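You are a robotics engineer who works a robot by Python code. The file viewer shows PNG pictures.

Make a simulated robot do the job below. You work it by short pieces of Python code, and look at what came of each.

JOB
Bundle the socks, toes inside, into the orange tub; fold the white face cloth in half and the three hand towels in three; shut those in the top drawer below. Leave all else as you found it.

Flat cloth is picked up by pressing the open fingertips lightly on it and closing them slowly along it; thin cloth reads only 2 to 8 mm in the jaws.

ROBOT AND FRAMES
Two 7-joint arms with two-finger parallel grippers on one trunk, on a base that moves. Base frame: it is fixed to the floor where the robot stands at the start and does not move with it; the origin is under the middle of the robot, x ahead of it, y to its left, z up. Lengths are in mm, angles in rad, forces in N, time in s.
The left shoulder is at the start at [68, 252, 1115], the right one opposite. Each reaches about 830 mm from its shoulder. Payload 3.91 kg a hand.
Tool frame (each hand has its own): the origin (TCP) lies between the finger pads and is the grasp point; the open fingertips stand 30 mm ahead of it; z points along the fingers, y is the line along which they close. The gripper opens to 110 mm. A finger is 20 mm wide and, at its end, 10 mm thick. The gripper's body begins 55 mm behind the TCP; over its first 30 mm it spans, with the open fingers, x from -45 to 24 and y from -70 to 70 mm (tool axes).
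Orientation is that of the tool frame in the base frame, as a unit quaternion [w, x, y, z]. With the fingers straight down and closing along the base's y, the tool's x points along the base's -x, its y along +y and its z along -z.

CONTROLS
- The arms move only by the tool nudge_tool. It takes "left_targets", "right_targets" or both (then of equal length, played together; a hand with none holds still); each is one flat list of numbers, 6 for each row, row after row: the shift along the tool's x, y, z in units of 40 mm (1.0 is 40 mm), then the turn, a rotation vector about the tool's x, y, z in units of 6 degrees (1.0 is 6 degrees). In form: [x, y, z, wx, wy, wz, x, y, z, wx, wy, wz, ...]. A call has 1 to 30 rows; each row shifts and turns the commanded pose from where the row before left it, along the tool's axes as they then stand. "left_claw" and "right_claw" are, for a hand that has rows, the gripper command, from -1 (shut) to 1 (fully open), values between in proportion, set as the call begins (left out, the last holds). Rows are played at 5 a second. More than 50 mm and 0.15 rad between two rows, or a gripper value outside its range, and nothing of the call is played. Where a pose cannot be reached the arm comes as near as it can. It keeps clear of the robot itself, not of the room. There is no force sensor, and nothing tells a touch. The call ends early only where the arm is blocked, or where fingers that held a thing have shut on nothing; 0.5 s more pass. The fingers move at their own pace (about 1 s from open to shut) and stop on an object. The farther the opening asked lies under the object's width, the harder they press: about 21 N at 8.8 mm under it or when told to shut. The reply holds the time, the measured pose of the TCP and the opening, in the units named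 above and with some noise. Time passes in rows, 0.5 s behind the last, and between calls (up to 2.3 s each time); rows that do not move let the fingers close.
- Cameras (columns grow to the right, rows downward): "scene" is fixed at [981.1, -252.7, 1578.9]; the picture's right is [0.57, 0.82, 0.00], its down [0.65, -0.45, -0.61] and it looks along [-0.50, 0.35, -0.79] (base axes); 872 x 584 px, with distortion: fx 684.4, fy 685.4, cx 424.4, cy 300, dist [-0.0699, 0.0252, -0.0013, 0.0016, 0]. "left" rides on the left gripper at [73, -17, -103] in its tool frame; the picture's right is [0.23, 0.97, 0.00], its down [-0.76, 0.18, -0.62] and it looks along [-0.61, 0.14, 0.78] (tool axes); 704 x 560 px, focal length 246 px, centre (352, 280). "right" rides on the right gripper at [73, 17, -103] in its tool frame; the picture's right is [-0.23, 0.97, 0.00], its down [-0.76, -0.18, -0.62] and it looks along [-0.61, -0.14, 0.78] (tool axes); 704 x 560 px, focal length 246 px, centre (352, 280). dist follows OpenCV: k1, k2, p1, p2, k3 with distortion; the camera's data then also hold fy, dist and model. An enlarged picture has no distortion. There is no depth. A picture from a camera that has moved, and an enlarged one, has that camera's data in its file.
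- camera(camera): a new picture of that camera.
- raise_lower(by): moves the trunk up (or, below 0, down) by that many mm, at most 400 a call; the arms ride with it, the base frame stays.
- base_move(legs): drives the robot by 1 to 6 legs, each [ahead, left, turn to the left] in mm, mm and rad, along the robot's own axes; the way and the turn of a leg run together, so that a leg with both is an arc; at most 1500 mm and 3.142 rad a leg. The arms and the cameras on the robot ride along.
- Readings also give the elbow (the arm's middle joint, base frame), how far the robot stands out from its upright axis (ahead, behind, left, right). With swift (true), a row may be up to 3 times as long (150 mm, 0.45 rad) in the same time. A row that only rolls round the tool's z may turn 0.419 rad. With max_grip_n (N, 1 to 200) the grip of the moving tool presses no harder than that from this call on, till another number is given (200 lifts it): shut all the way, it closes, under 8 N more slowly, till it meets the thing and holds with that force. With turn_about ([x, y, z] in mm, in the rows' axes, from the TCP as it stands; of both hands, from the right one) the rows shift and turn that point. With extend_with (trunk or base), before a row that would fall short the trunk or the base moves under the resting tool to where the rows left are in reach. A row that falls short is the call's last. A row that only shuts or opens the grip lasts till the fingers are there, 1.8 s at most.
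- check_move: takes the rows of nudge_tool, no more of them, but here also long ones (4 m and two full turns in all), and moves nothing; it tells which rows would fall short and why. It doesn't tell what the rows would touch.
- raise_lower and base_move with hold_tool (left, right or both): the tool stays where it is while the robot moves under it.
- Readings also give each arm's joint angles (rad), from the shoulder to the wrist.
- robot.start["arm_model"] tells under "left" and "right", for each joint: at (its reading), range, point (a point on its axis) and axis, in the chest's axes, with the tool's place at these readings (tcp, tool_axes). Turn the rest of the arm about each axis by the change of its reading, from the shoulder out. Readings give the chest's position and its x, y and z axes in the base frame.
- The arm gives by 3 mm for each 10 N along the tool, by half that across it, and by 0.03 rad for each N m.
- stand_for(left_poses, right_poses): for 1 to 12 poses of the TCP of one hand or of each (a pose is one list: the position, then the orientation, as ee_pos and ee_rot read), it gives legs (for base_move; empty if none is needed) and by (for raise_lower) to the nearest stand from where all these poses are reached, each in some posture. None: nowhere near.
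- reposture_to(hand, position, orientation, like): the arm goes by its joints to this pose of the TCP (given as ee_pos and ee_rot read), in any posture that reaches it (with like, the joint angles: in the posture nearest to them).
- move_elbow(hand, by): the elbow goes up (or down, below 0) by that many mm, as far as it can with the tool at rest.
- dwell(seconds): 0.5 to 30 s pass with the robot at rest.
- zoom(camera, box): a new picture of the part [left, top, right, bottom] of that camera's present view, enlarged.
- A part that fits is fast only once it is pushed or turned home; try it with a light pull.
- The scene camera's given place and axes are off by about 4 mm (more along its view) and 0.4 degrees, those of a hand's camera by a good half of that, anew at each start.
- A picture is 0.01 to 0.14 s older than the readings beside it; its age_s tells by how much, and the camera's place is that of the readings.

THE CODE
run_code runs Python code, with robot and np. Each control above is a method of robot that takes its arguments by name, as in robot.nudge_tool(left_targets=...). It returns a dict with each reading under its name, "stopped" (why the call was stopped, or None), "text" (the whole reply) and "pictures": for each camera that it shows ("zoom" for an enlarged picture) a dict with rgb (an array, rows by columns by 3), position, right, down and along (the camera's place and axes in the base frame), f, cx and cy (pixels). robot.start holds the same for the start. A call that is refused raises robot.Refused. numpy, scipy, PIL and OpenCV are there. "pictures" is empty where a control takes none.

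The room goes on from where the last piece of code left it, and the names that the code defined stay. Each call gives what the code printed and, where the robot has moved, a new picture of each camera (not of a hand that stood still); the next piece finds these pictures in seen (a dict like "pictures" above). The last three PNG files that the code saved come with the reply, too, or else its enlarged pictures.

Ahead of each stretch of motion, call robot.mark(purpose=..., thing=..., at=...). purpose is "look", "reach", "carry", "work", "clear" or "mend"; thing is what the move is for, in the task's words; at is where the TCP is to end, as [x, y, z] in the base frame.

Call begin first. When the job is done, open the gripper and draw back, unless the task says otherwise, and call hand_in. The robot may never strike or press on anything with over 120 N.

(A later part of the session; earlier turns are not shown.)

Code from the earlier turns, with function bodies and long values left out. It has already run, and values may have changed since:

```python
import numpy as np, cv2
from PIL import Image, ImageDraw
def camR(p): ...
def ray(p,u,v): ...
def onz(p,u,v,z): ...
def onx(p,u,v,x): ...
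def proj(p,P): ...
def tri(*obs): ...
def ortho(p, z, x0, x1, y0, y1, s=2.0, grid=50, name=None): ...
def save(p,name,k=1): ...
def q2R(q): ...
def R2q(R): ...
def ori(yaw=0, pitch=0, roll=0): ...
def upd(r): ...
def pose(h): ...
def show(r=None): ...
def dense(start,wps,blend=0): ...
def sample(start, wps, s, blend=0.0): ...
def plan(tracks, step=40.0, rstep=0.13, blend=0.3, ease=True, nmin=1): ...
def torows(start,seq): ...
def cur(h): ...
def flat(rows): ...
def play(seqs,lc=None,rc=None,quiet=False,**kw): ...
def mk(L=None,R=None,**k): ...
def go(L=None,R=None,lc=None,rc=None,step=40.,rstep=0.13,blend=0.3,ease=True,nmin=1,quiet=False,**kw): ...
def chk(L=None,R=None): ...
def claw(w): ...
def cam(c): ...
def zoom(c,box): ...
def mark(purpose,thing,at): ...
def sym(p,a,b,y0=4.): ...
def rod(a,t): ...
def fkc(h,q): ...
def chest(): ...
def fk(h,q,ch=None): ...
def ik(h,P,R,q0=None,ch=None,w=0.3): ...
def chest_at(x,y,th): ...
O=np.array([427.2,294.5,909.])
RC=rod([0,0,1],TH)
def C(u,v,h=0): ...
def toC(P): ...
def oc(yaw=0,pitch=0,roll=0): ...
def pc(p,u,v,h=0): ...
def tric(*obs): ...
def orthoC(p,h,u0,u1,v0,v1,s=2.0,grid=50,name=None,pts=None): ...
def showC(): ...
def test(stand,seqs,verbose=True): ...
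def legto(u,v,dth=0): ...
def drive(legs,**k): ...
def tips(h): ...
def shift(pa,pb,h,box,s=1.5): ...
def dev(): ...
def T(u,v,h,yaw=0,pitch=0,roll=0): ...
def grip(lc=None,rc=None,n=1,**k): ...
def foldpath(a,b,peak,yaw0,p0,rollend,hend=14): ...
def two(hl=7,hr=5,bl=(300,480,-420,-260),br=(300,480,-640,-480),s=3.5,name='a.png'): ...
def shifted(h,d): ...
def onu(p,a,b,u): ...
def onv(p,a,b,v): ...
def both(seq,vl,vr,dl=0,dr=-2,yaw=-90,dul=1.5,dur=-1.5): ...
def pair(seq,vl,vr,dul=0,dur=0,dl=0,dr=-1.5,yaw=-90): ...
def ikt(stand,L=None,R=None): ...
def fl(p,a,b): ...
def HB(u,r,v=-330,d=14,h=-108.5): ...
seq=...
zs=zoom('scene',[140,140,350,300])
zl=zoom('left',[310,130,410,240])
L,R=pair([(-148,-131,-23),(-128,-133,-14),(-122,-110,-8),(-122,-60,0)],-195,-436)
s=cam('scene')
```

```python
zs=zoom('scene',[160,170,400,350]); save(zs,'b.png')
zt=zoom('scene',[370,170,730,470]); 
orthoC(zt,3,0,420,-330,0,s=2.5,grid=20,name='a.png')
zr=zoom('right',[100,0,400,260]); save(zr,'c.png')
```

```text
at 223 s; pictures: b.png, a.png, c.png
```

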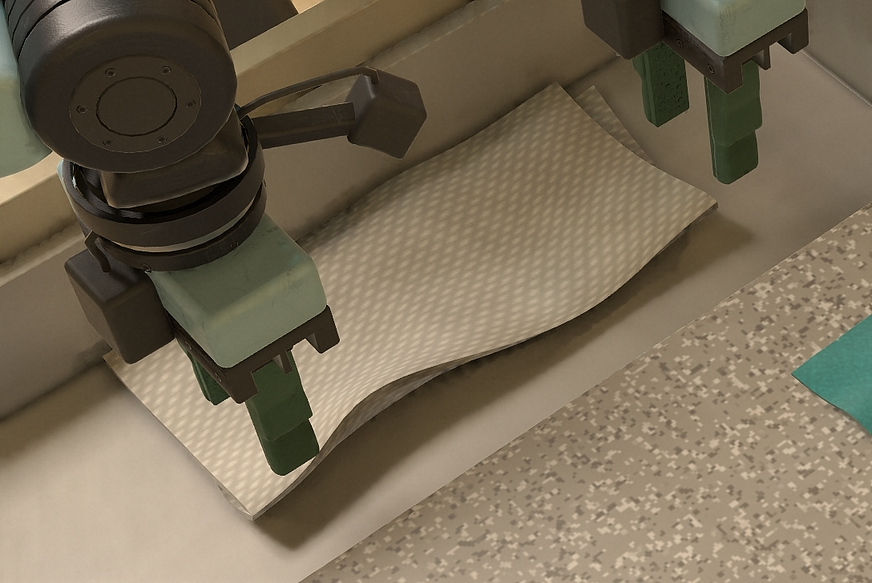

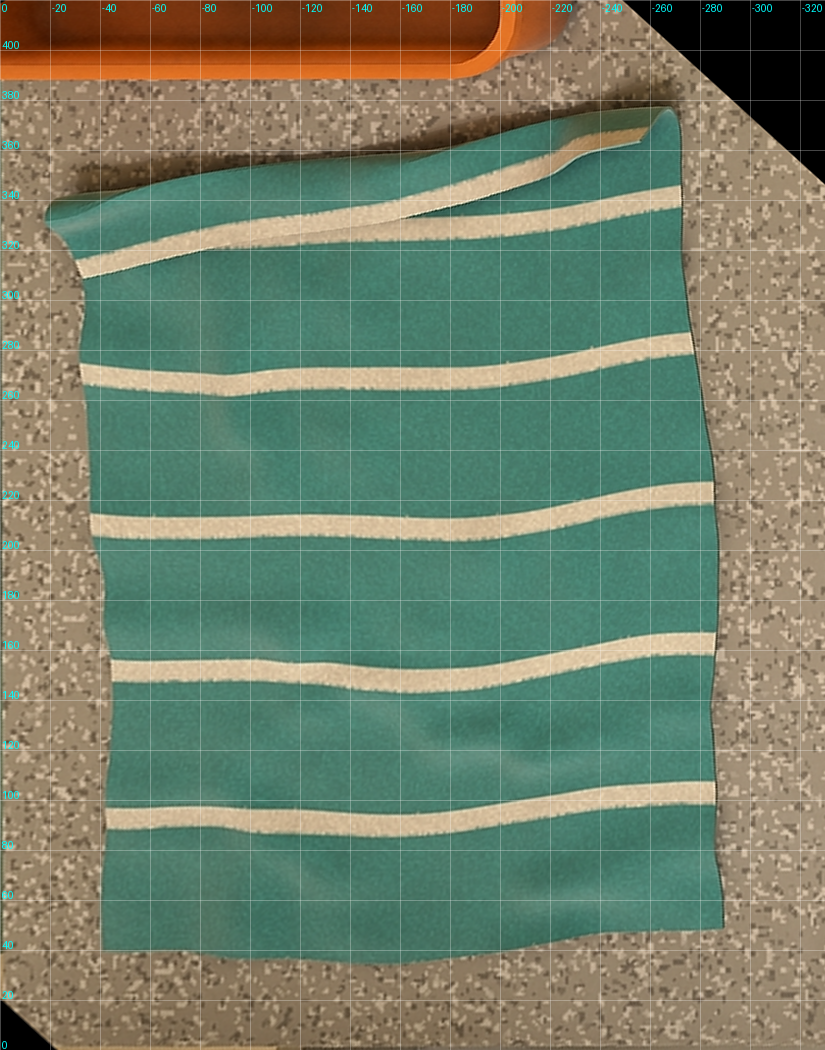

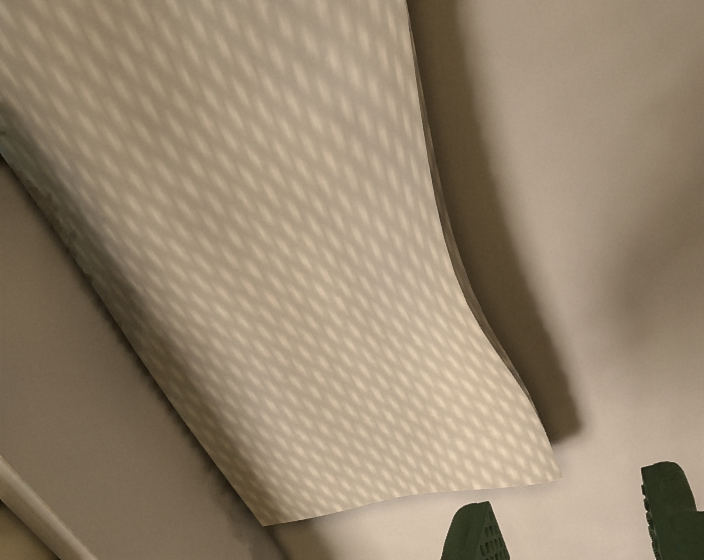

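```python
ikt((-460,-240),[T(160,-59,5,-90,5,0),T(100,-70,270,-90,0,10),T(-128,-87,50,-90,0,0),T(-18,-87,-62,-90,0,18),T(-95,-87,-135,-90,0,20)],
 [T(167,-271,5,-90,-5,0),T(100,-282,270,-90,0,10),T(-128,-299,50,-90,0,0),T(-18,-299,-62,-90,0,18),T(-95,-299,-135,-90,0,20)])
du,dv=-460+621.6,-240+313.5
L=[T(-112,-190,15,-90,1,0),T(158-du,-59-dv,48,-90,5,0)]
R=[T(-112,-428,15,-90,-1,0),T(166-du,-271-dv,46,-90,-5,0)]
c=chk(L,R)
if 'every row' in c['text']:
    mark('reach','teal hand towel',C(162,-165,78))
    go(L,R,lc=claw(72),rc=claw(72),quiet=True)
    drive([legto(-460,-240)])
    two(3,3,(20,260,-130,0),(20,260,-330,-200),s=3.5)
```

```text
left [160. -59.   5.] err 0.0 marg 0.49 j6 [ 2.12  0.51 -1.6   1.27  1.68 -1.52 -0.81] wrist [160. -40. 224.]
left [100. -70. 270.] err 0.0 marg 0.14 j6 [ 2.57  0.49 -1.47  1.36  1.8  -1.87 -0.65] wrist [ 62. -70. 487.]
left [-128.  -87.   50.] err 0.0 marg 0.10 j4 [ 2.33  0.76 -1.59  2.41  1.81 -1.54  0.07] wrist [-128.  -87.  270.]
left [-18. -87. -62.] err 0.0 marg 0.24 j4 [ 2.12  0.73 -1.83  2.28  1.13 -1.38  0.05] wrist [-86. -87. 147.]
left [ -95.  -87. -135.] err 0.0 marg 0.07 j4 [ 1.9   0.7  -1.97  2.45  0.75 -1.46  0.31] wrist [-170.  -87.   72.]
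right [ 167. -271.    5.] err 0.0 marg 0.45 j6 [ 2.08  0.13 -1.52  0.99 -1.54  1.55 -0.71] wrist [ 167. -290.  224.]
right [ 100. -282.  270.] err 0.0 marg 0.11 j6 [ 2.52  0.16 -1.38  1.15 -1.41  1.89 -0.54] wrist [  62. -282.  487.]
right [-128. -299.   50.] err 0.0 marg 0.26 j4 [ 2.23  0.43 -1.5   2.25 -1.37  1.58  0.25] wrist [-128. -299.  270.]
right [ -18. -299.  -62.] err 0.0 marg 0.38 j4 [ 2.09  0.43 -1.79  2.13 -1.98  1.44  0.19] wrist [ -86. -299.  147.]
right [ -95. -299. -135.] err 0.0 marg 0.23 j4 [ 1.91  0.36 -1.93  2.29 -2.28  1.51  0.46] wrist [-170. -299.   72.]
every row is in reach
None
left TCP [156.5 -62.5  76.6] tip [156.3 -65.1  46.7] w 72.2
right TCP [ 162.9 -280.    75.3] tip [ 162.9 -277.3   45.4] w 72.4
base [-462.7 -238. ] -0.005
[53.5, 1.7, 1125.2] [680.0, 300.0, 450.0, 340.0]
at 226 s; pictures: scene, right, left, a.png
```

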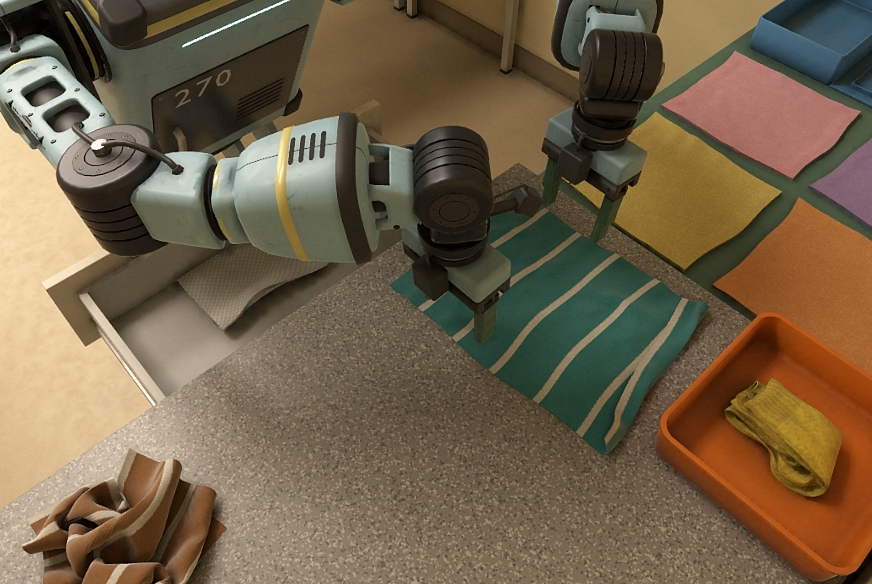

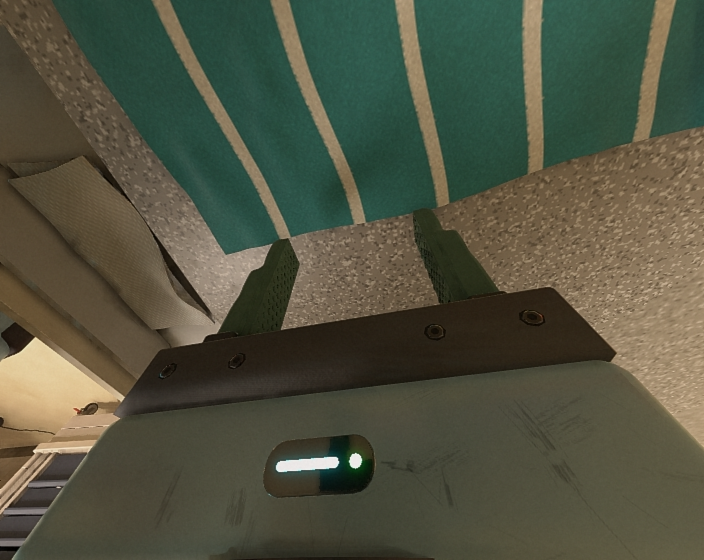

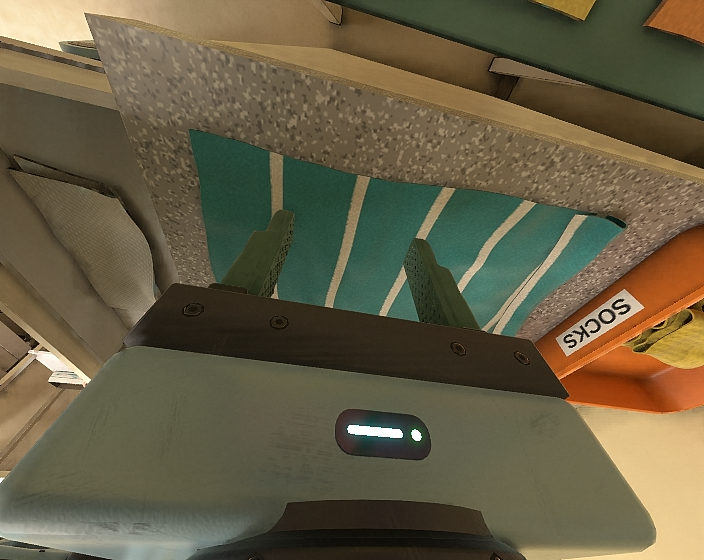

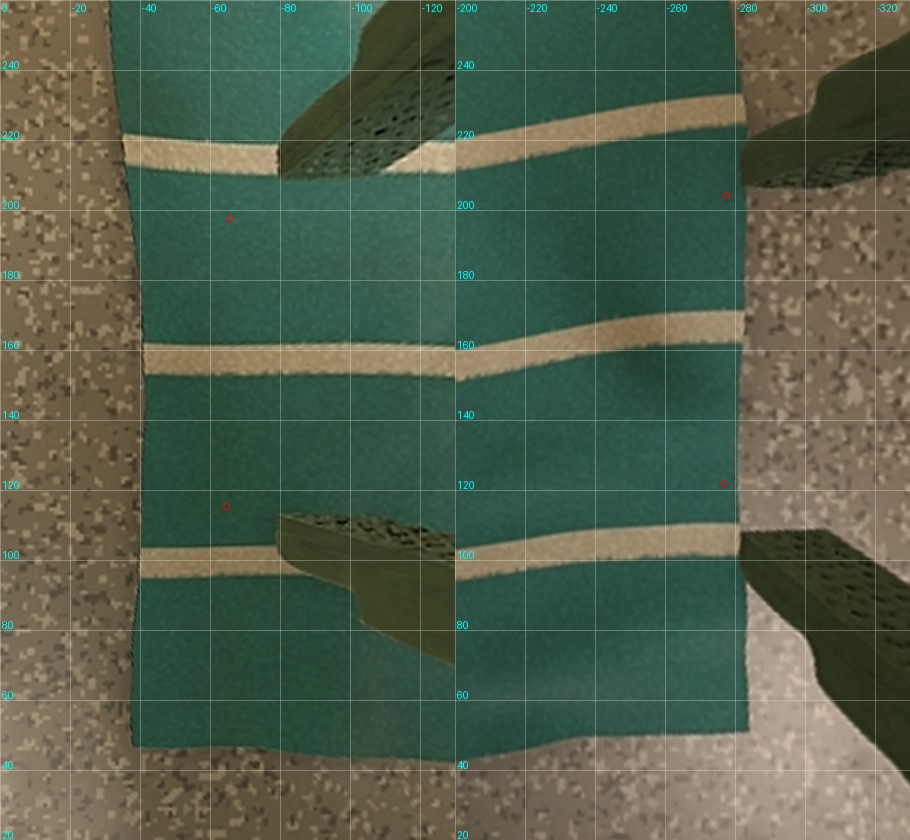

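```python
L=[T(160.5,-55,20,-90,5,0),T(160.5,-55,4.5,-90,5,0)]
R=[T(168,-267,18,-90,-5,0),T(168,-267,2.5,-90,-5,0)]
mark('reach','teal hand towel',L[-1][0])
go(L,R,step=12,quiet=True); showC(); print(dev())
two(3,3,(60,260,-130,0),(60,260,-330,-200),s=3.5)
```

```text
left TCP [160.5 -53.   36.6] tip [160.6 -55.5   6.7] w 72.4
right TCP [ 167.7 -270.    35.1] tip [ 167.9 -267.3    5.2] w 72.2
base [-462.4 -237.9] -0.005
{'left': array([ 0. , -0.6,  2.2]), 'right': array([-0.3, -0.3,  2.7])}
at 228 s; pictures: scene, right, left, a.png
```

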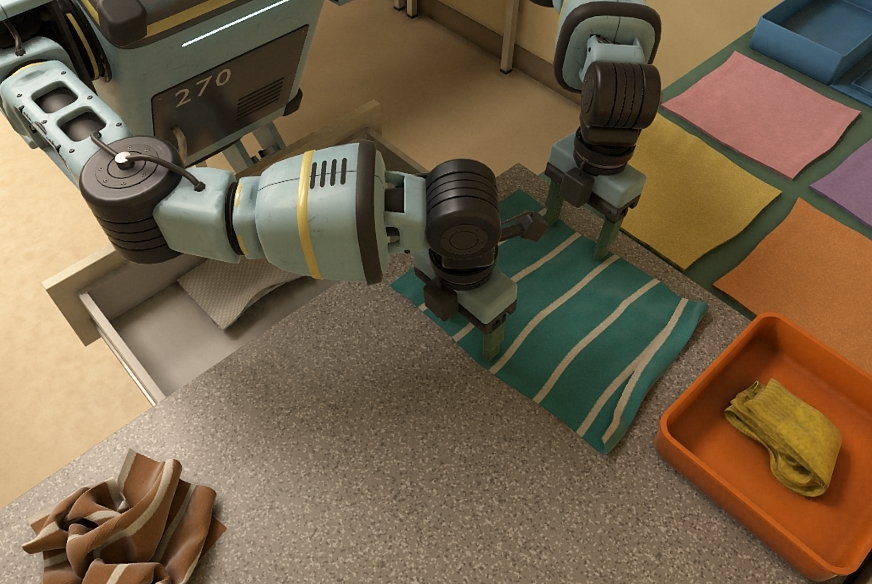

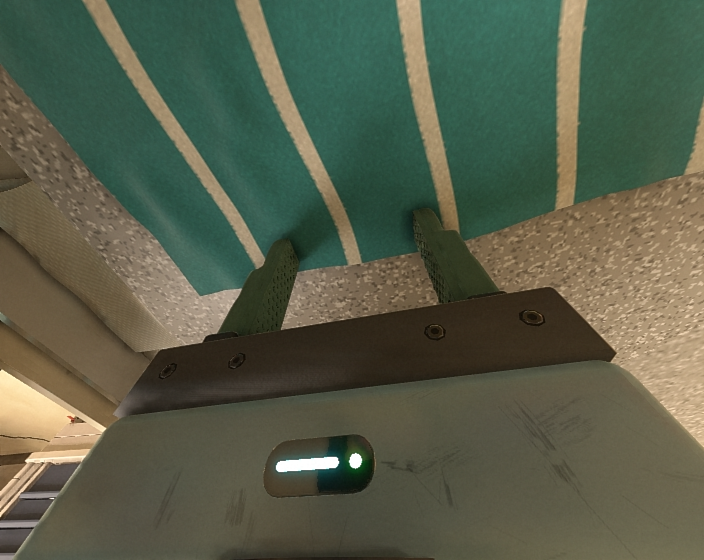

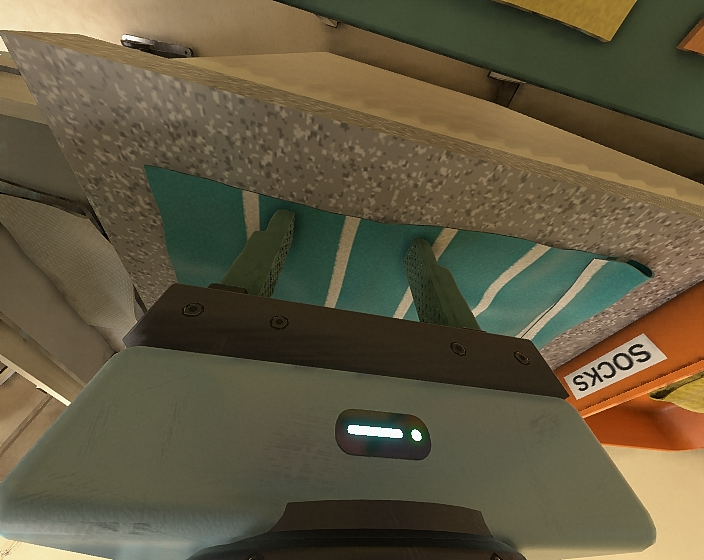

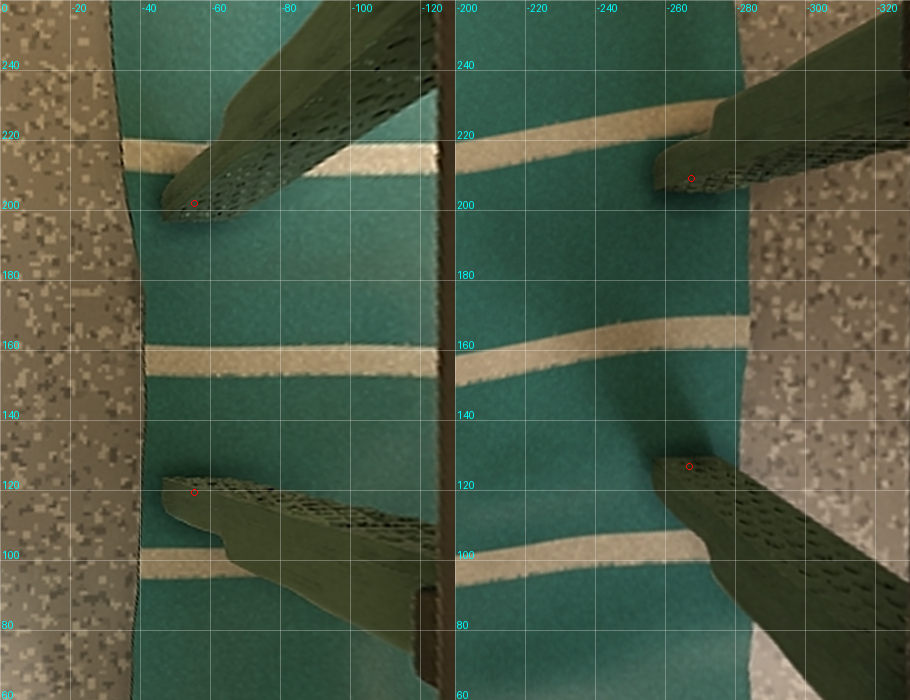

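```python
mark('reach','teal hand towel',cur('left')[0])
go([cur('left')],[cur('right')],lc=-1,rc=-1,max_grip_n=7.9,nmin=8,ease=False,quiet=True); showC(); print(dev())
two(3,3,(40,260,-130,0),(40,260,-330,-200),s=3.5)
```

```text
left TCP [160.6 -53.   36.6] tip [160.6 -55.7   6.7] w 2.9
right TCP [ 167.3 -270.2   35.7] tip [ 167.6 -267.5    5.8] w 6.6
base [-462.4 -237.9] -0.005
{'left': array([ 0.1, -0.6,  2.2]), 'right': array([-0.7, -0.6,  3.3])}
at 234 s; pictures: scene, right, left, a.png
```

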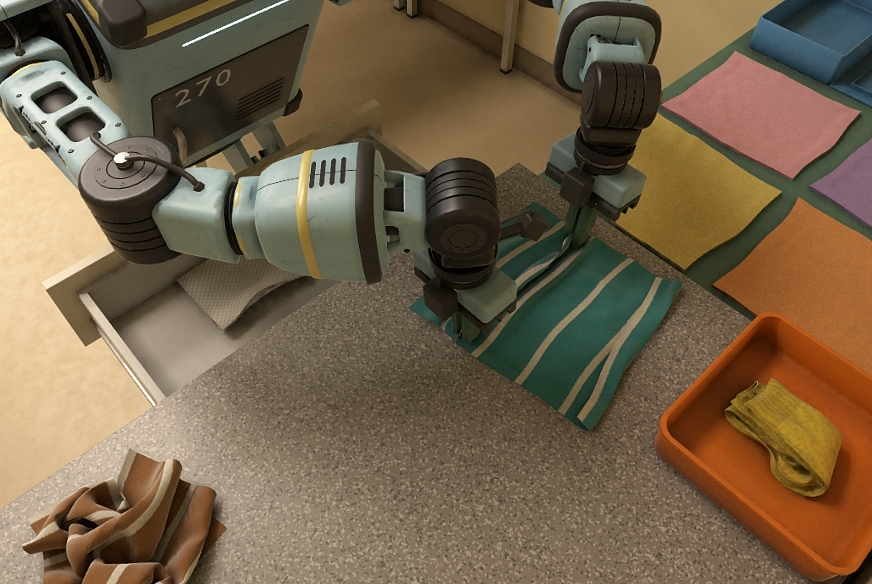

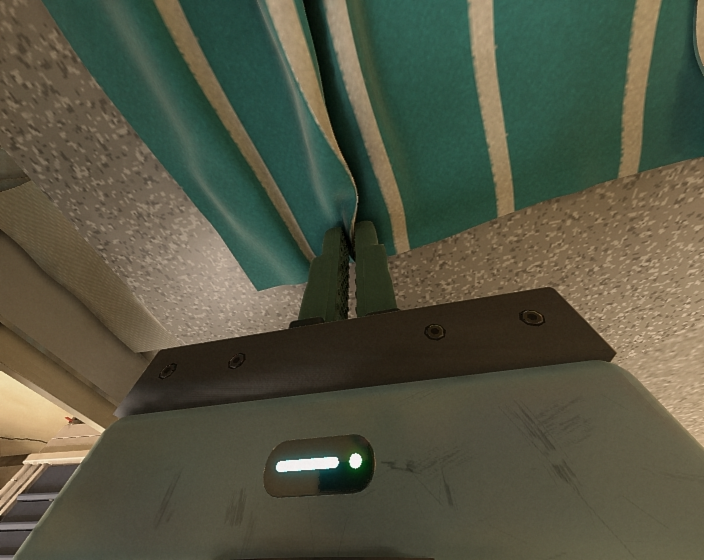

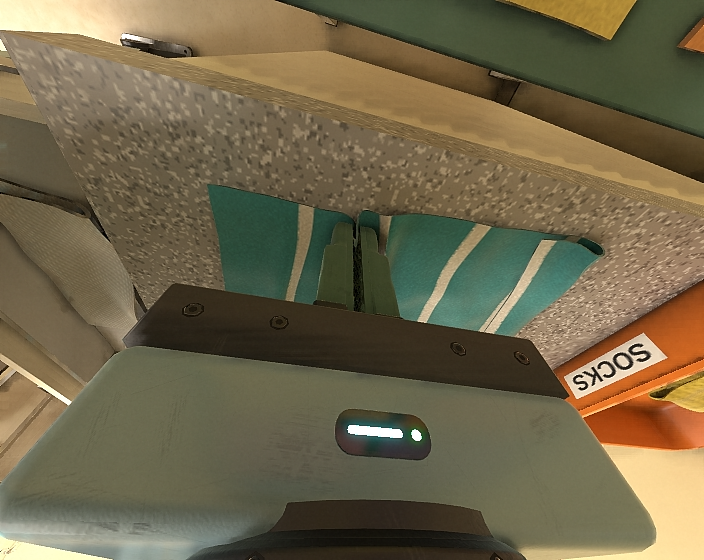

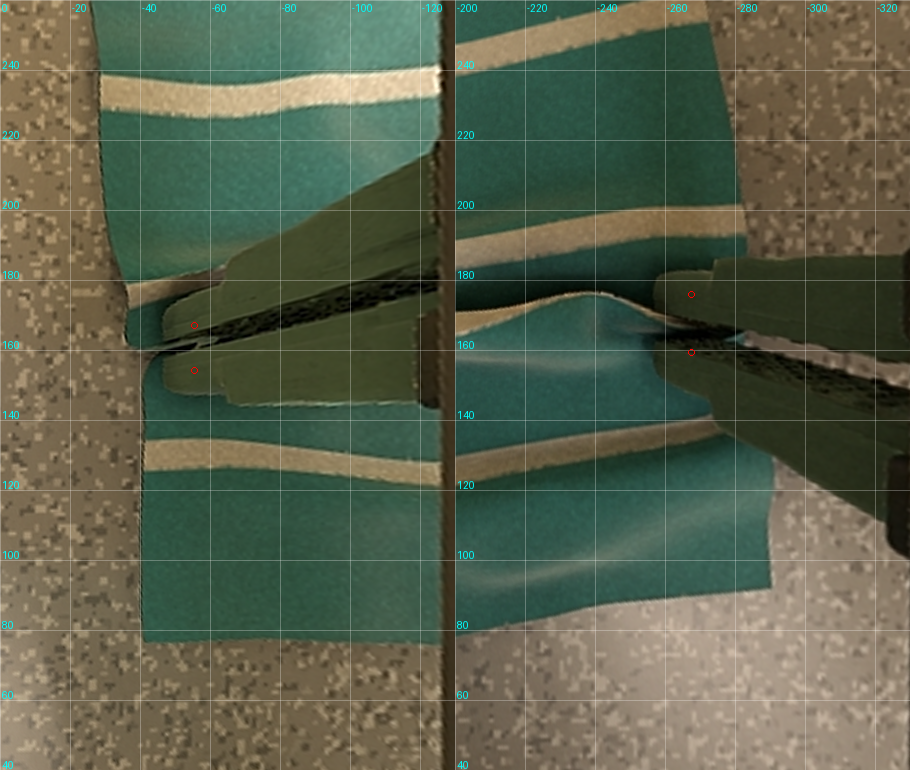

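```python
L=[T(165,-55,70,-90,2,0),T(150,-60,215,-90,0,8),T(60,-78,250,-90,0,10),T(-70,-92,225,-90,0,3)]
R=[T(170,-267,68,-90,-2,0),T(150,-273,213,-90,0,8),T(60,-291,248,-90,0,10),T(-70,-305,223,-90,0,3)]
c=chk(L,R)
if 'every row' in c['text']:
    mark('carry','teal hand towel',L[-1][0])
    go(L,R,lc=-1,rc=-1,max_grip_n=20,step=30,quiet=True); showC()
    s=cam('scene'); save(s,'s.png',1.5)
```

```text
every row is in reach
left TCP [-72.3 -92.8 255.3] tip [-70.7 -92.7 225.3] w 2.6
right TCP [ -72.6 -304.8  252.7] tip [ -71.1 -304.8  222.7] w 2.6
base [-462.4 -237.9] -0.005
at 238 s; pictures: scene, right, left, s.png
```

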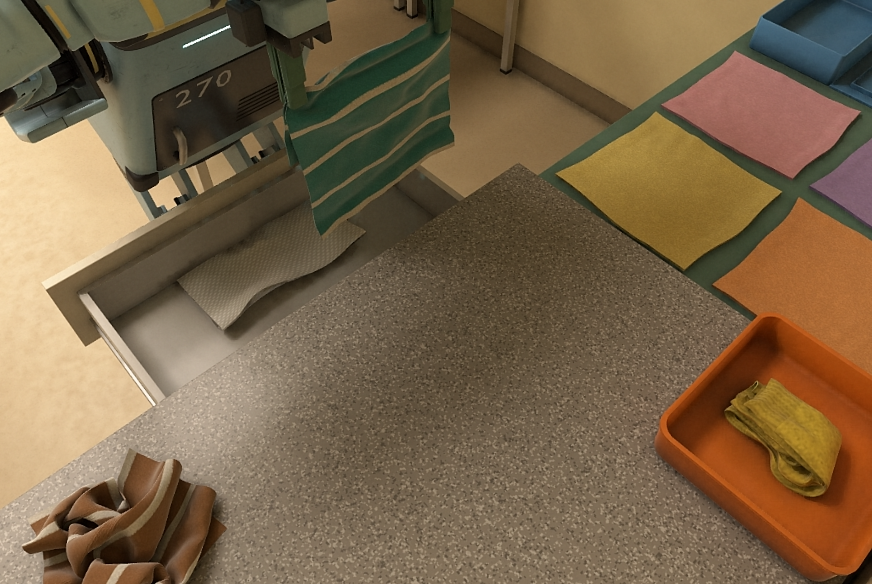

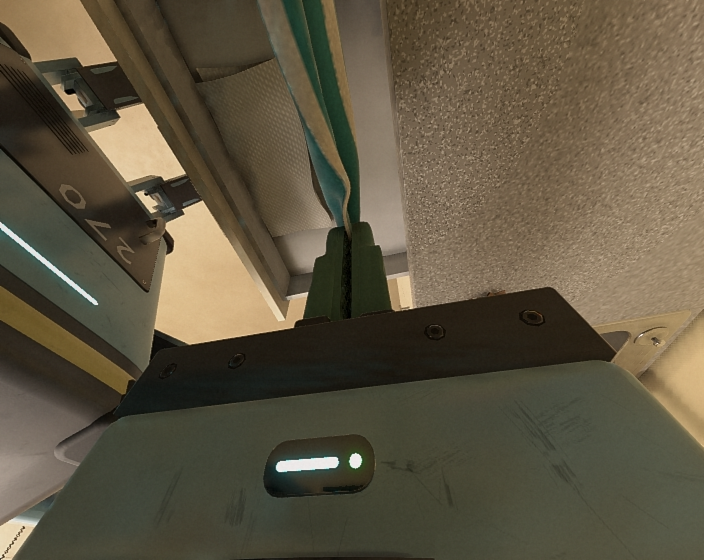

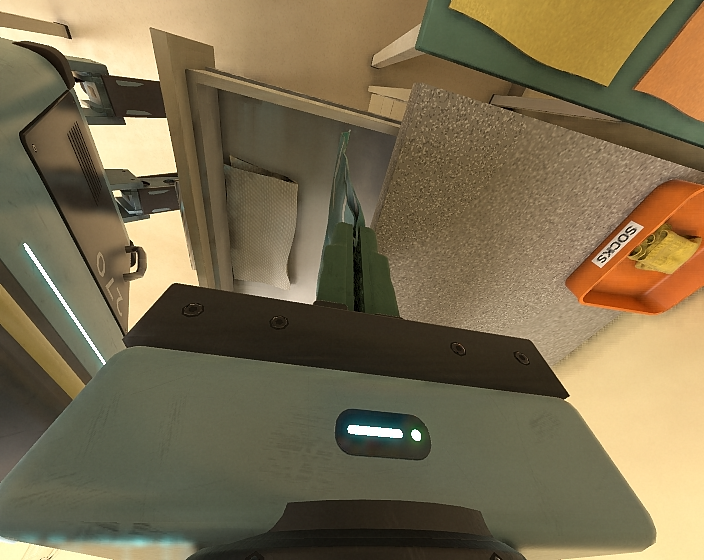

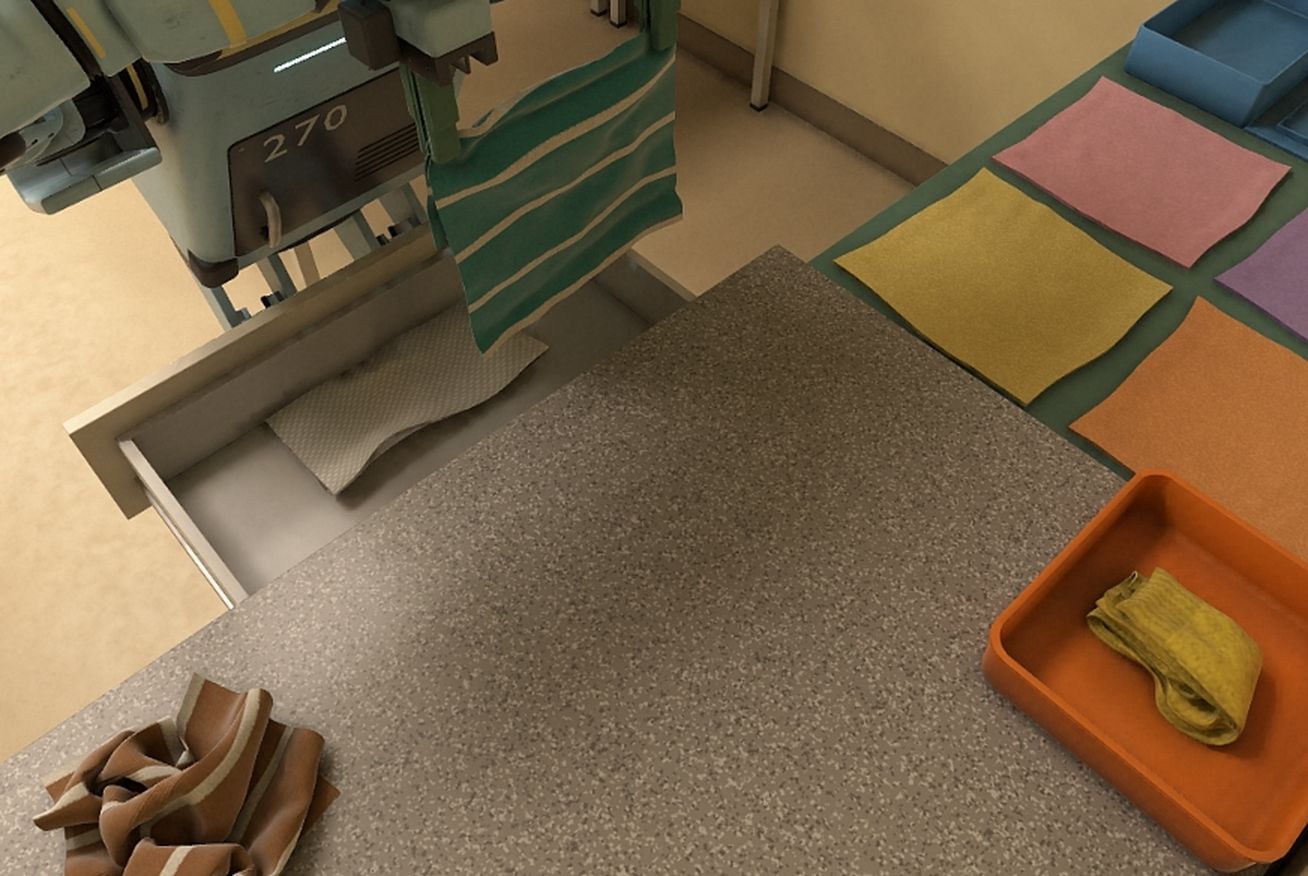

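```python
zs=zoom('scene',[260,0,480,250]); save(zs,'b.png')
zl=zoom('left',[300,115,400,245]); save(zl,'a.png')
def front(p,u,v0,v1,h0,h1,s=2.5,grid=20,name=None):
    W=int((v1-v0)*s); H=int((h1-h0)*s)
    vv,hh=np.meshgrid(v0+np.arange(W)/s,h1-np.arange(H)/s)
    P=O+np.stack([np.full(vv.size,u),vv.ravel(),hh.ravel()],1)@RC.T
    uv=proj(p,P)
    im=Image.fromarray(cv2.remap(p['rgb'],uv[:,0].reshape(H,W).astype('f4'),uv[:,1].reshape(H,W).astype('f4'),cv2.INTER_CUBIC)); d=ImageDraw.Draw(im,'RGBA')
    for v in range(int(np.ceil(v0/grid)*grid),int(v1),grid): d.line([((v-v0)*s,0),((v-v0)*s,H)],fill=(255,255,255,70)); d.text(((v-v0)*s+2,2),str(v),fill=(0,255,255,255))
    for h in range(int(np.ceil(h0/grid)*grid),int(h1),grid): d.line([(0,(h1-h)*s),(W,(h1-h)*s)],fill=(255,255,255,70)); d.text((2,(h1-h)*s-11),str(h),fill=(0,255,255,255))
    if name: im.save(name)
    return im
front(zs,-76,-360,-40,-20,280,name='c.png');
```

```text
at 240 s; pictures: b.png, a.png, c.png
```

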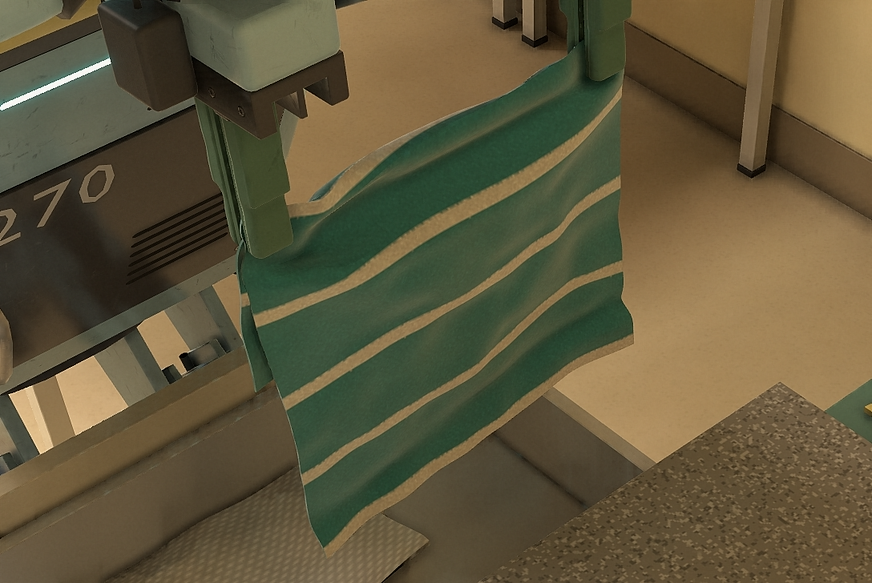

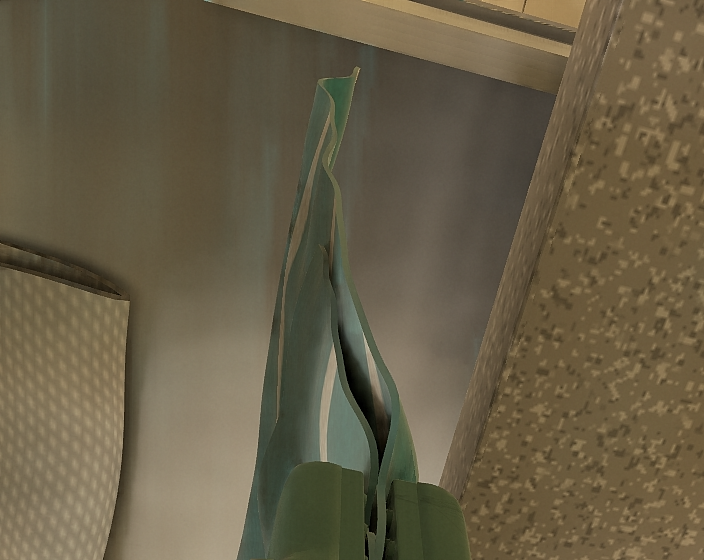

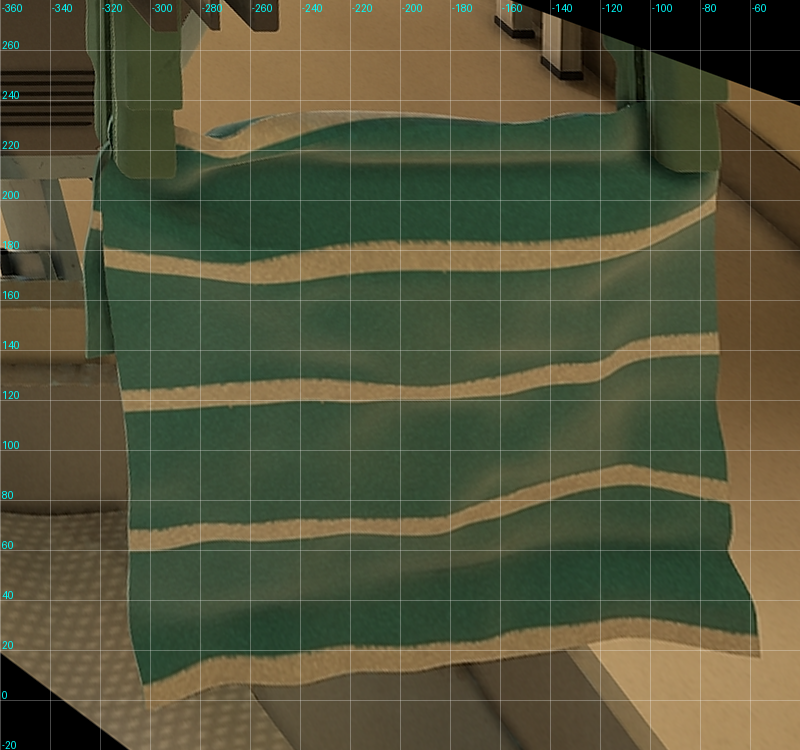

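```python
seq=[(-145,150,-11),(-176,76,-17),(-152,44,-10),(-105,28,0),(-80,3,5)]
L,R=pair(seq,-92,-304,dr=12)
c=chk(L,R)
if 'every row' in c['text']:
    mark('work','teal hand towel',L[-1][0])
    go(L,R,step=24,quiet=True); showC()
    zl=zoom('left',[230,80,430,260]); save(zl,'a.png')
    zs=zoom('scene',[240,80,500,300]); save(zs,'b.png')
```

```text
every row is in reach
left TCP [-83.3 -92.5  32.5] tip [-80.6 -92.6   2.6] w 2.6
right TCP [ -84.1 -304.3   44.4] tip [ -81.4 -304.3   14.5] w 2.6
base [-462.4 -237.9] -0.005
at 244 s; pictures: scene, right, left, a.png, b.png
```

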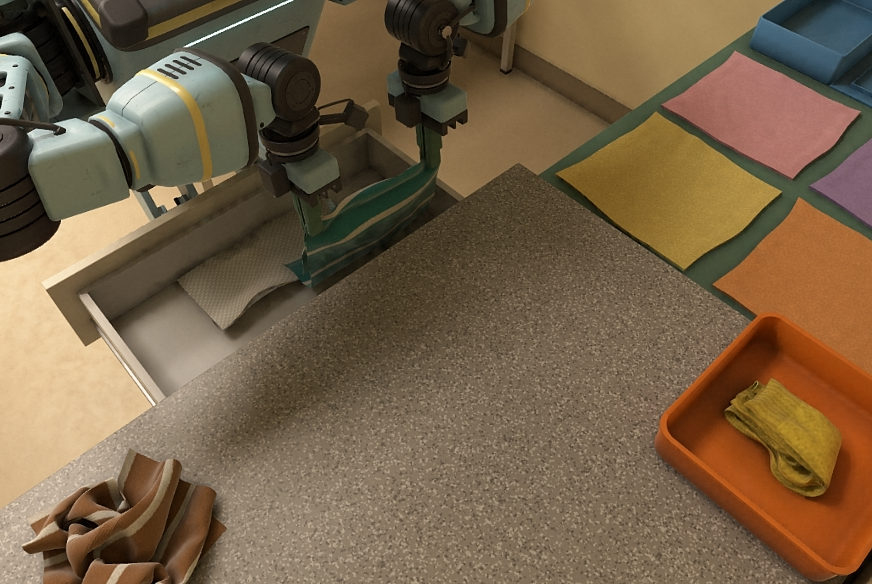

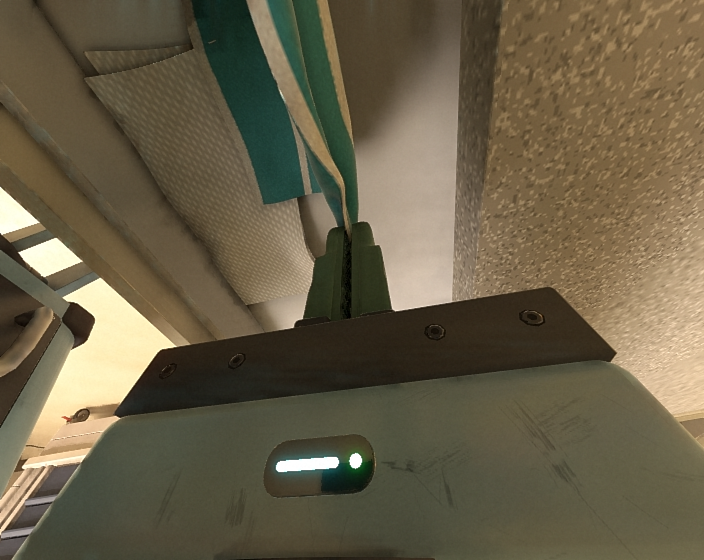

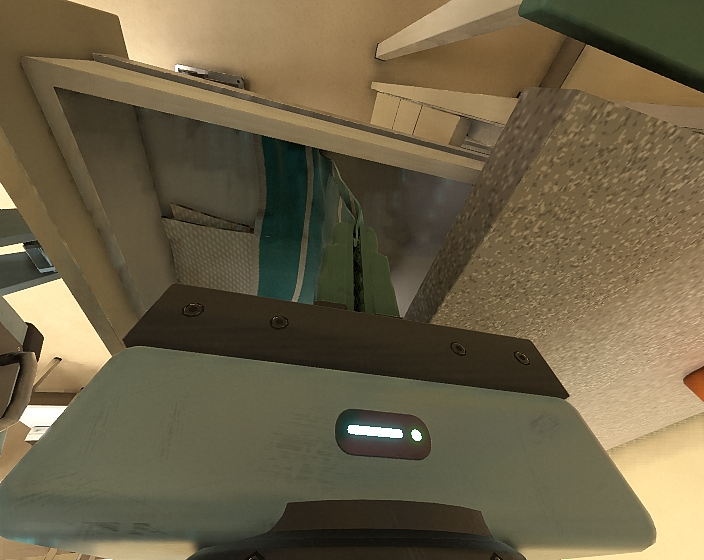

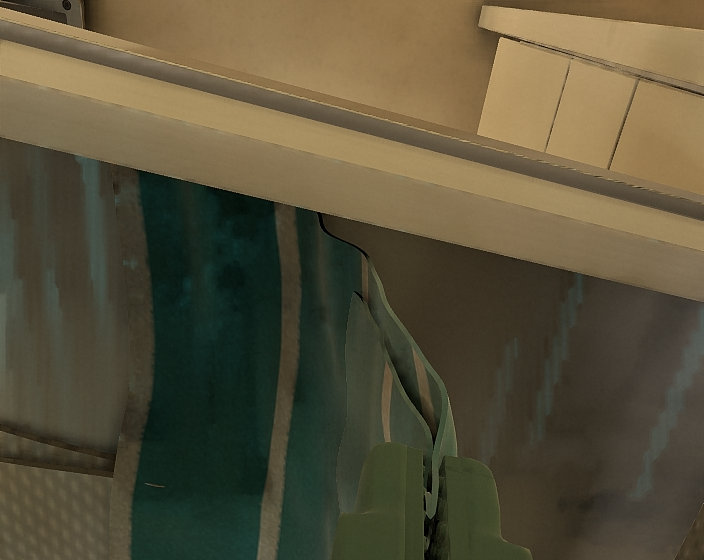

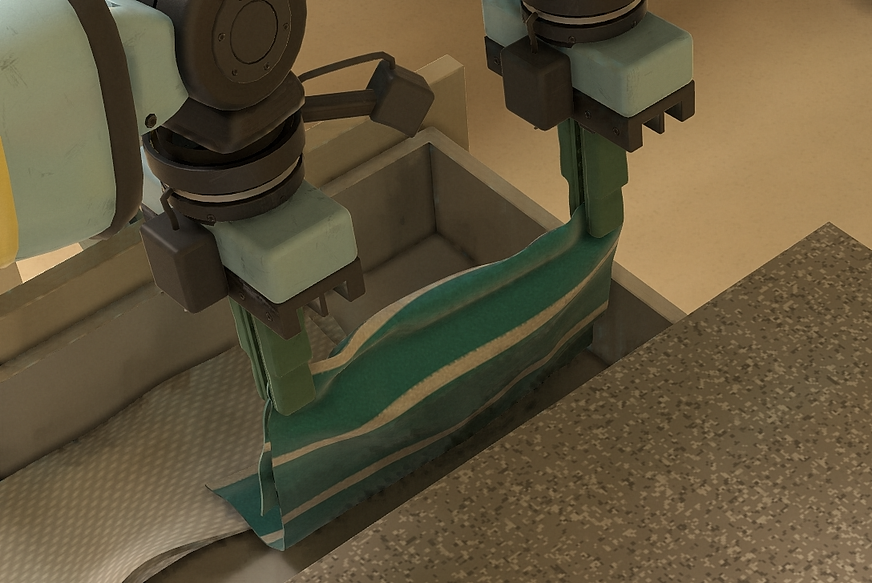

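```python
pl,pr=two(-153,-138,(-220,0,-260,-40),(-220,0,-400,-180),s=3)
print(pc(pl,262,140,-153),pc(pl,258,230,-145),pc(pr,263,204,-135),pc(pr,263,204,-140), tric((pr,263,204),(zs,204,485)))
```

```text
[-163.98528919  -83.89993364 -153.        ] [-166.30747664 -182.45186418 -145.        ] [-175.06188631 -311.78949772 -135.        ] [-176.79204075 -313.2229881  -140.        ] (array([-179.4, -314.9, -134.1]), [5.3, 5.3])
at 244 s; pictures: a.png
```

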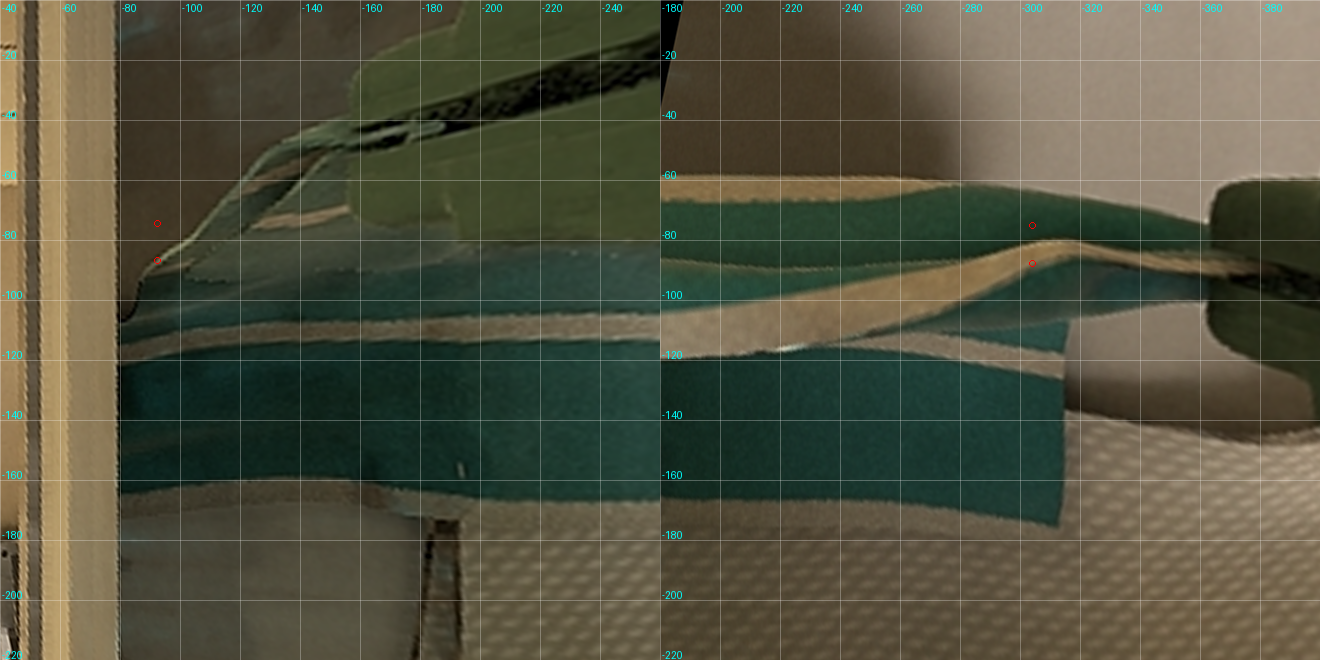

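```python
seq=[(-50,3,10),(-25,0,15),(-20,-28,18),(-22,-56,20)]
L,R=pair(seq,-92,-304,dr=12,dur=2)
c=chk(L,R)
if 'every row' in c['text']:
    mark('work','teal hand towel',L[-1][0])
    go(L,R,step=18,quiet=True); showC(); print(dev())
    pl,pr=two(-153,-150,(-180,40,-260,-40),(-180,40,-400,-180),s=3)
    zl=zoom('left',[230,80,430,260]); save(zl,'b.png')
```

```text
every row is in reach
left TCP [-33.3 -93.3 -27. ] tip [-23.1 -93.2 -55.2] w 2.6
right TCP [ -32.  -304.1  -16.2] tip [ -21.8 -304.   -44.4] w 2.6
base [-462.4 -237.9] -0.005
{'left': array([-1.1, -1.3,  0.8]), 'right': array([-1.7, -0.1, -0.4])}
at 246 s; pictures: scene, right, left, a.png, b.png
```

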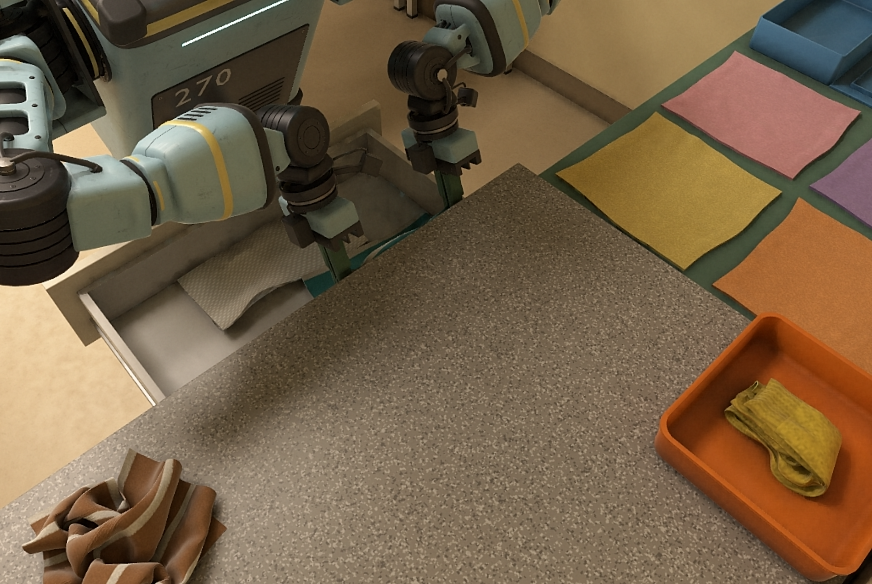

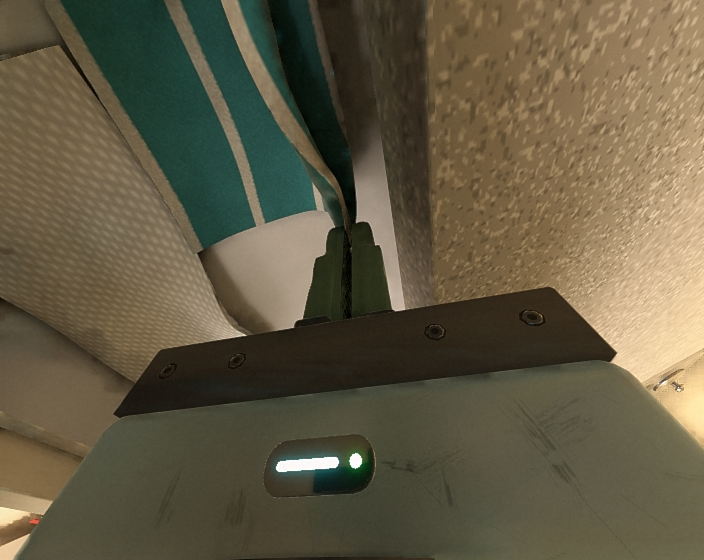

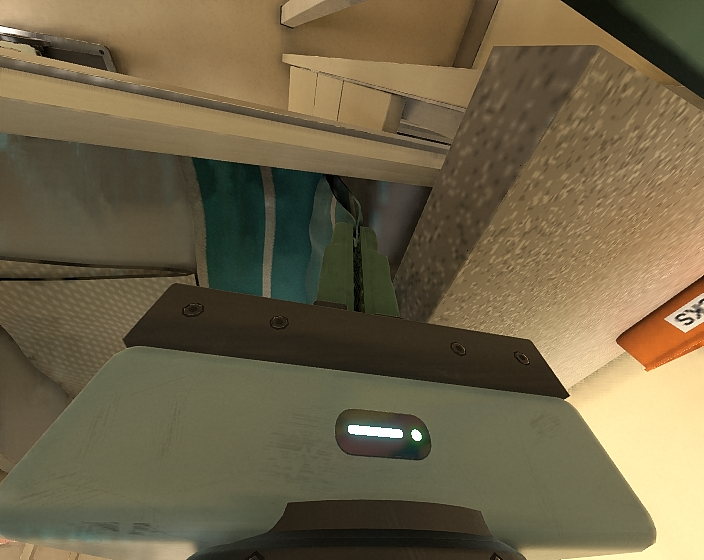

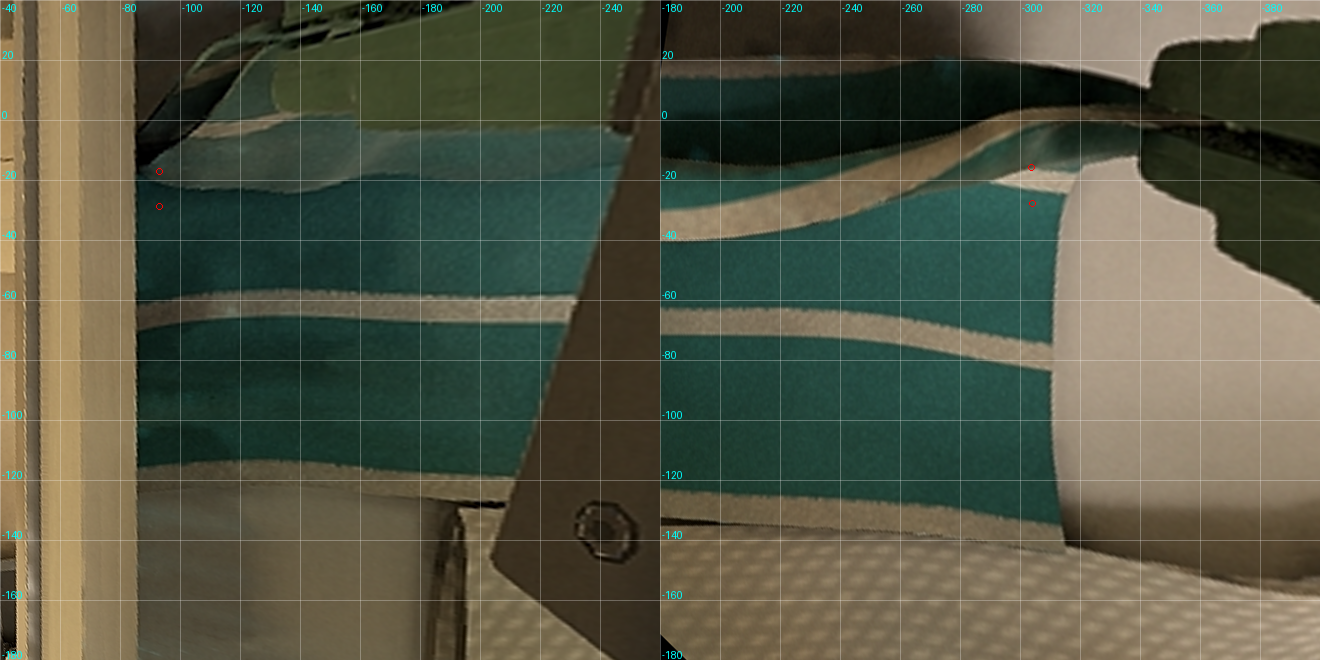

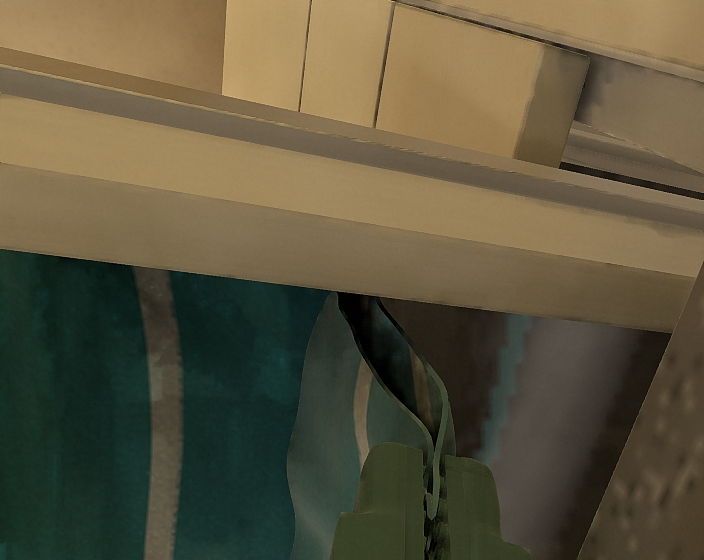

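```python
L=[T(-11,-93,-67,-90,0,25),T(-34,-93,-84,-90,0,25),T(-62,-93,-109,-90,0,23),T(-84,-93,-129,-90,0,21)]
R=[T(-14,-304,-70,-90,0,25),T(-36,-304,-88,-90,0,25),T(-64,-304,-112,-90,0,23),T(-87,-304,-130,-90,0,21)]
L2,R2=pair([(-104,-130,15),(-124,-130,8),(-130,-105,3),(-128,-55,0)],-93,-304,dur=-3)
c=chk(L+L2,R+R2)
if 'every row' in c['text']:
    mark('work','teal hand towel',L[-1][0])
    go(L,R,step=14,quiet=True,blend=0.2); showC(); print(dev())
    pl,pr=two(-145,-145,(-180,40,-260,-40),(-180,40,-400,-180),s=3)
    zl=zoom('left',[230,80,430,260]); save(zl,'b.png')
```

```text
every row is in reach
left TCP [ -95.6  -93.7 -101.2] tip [ -84.7  -93.6 -129.2] w 2.6
right TCP [ -99.2 -303.9 -101.8] tip [ -88.4 -303.7 -129.8] w 2.6
base [-462.4 -237.9] -0.005
{'left': array([-0.8, -0.7, -0.2]), 'right': array([-1.4,  0.1,  0.2])}
at 248 s; pictures: scene, right, left, a.png, b.png
```

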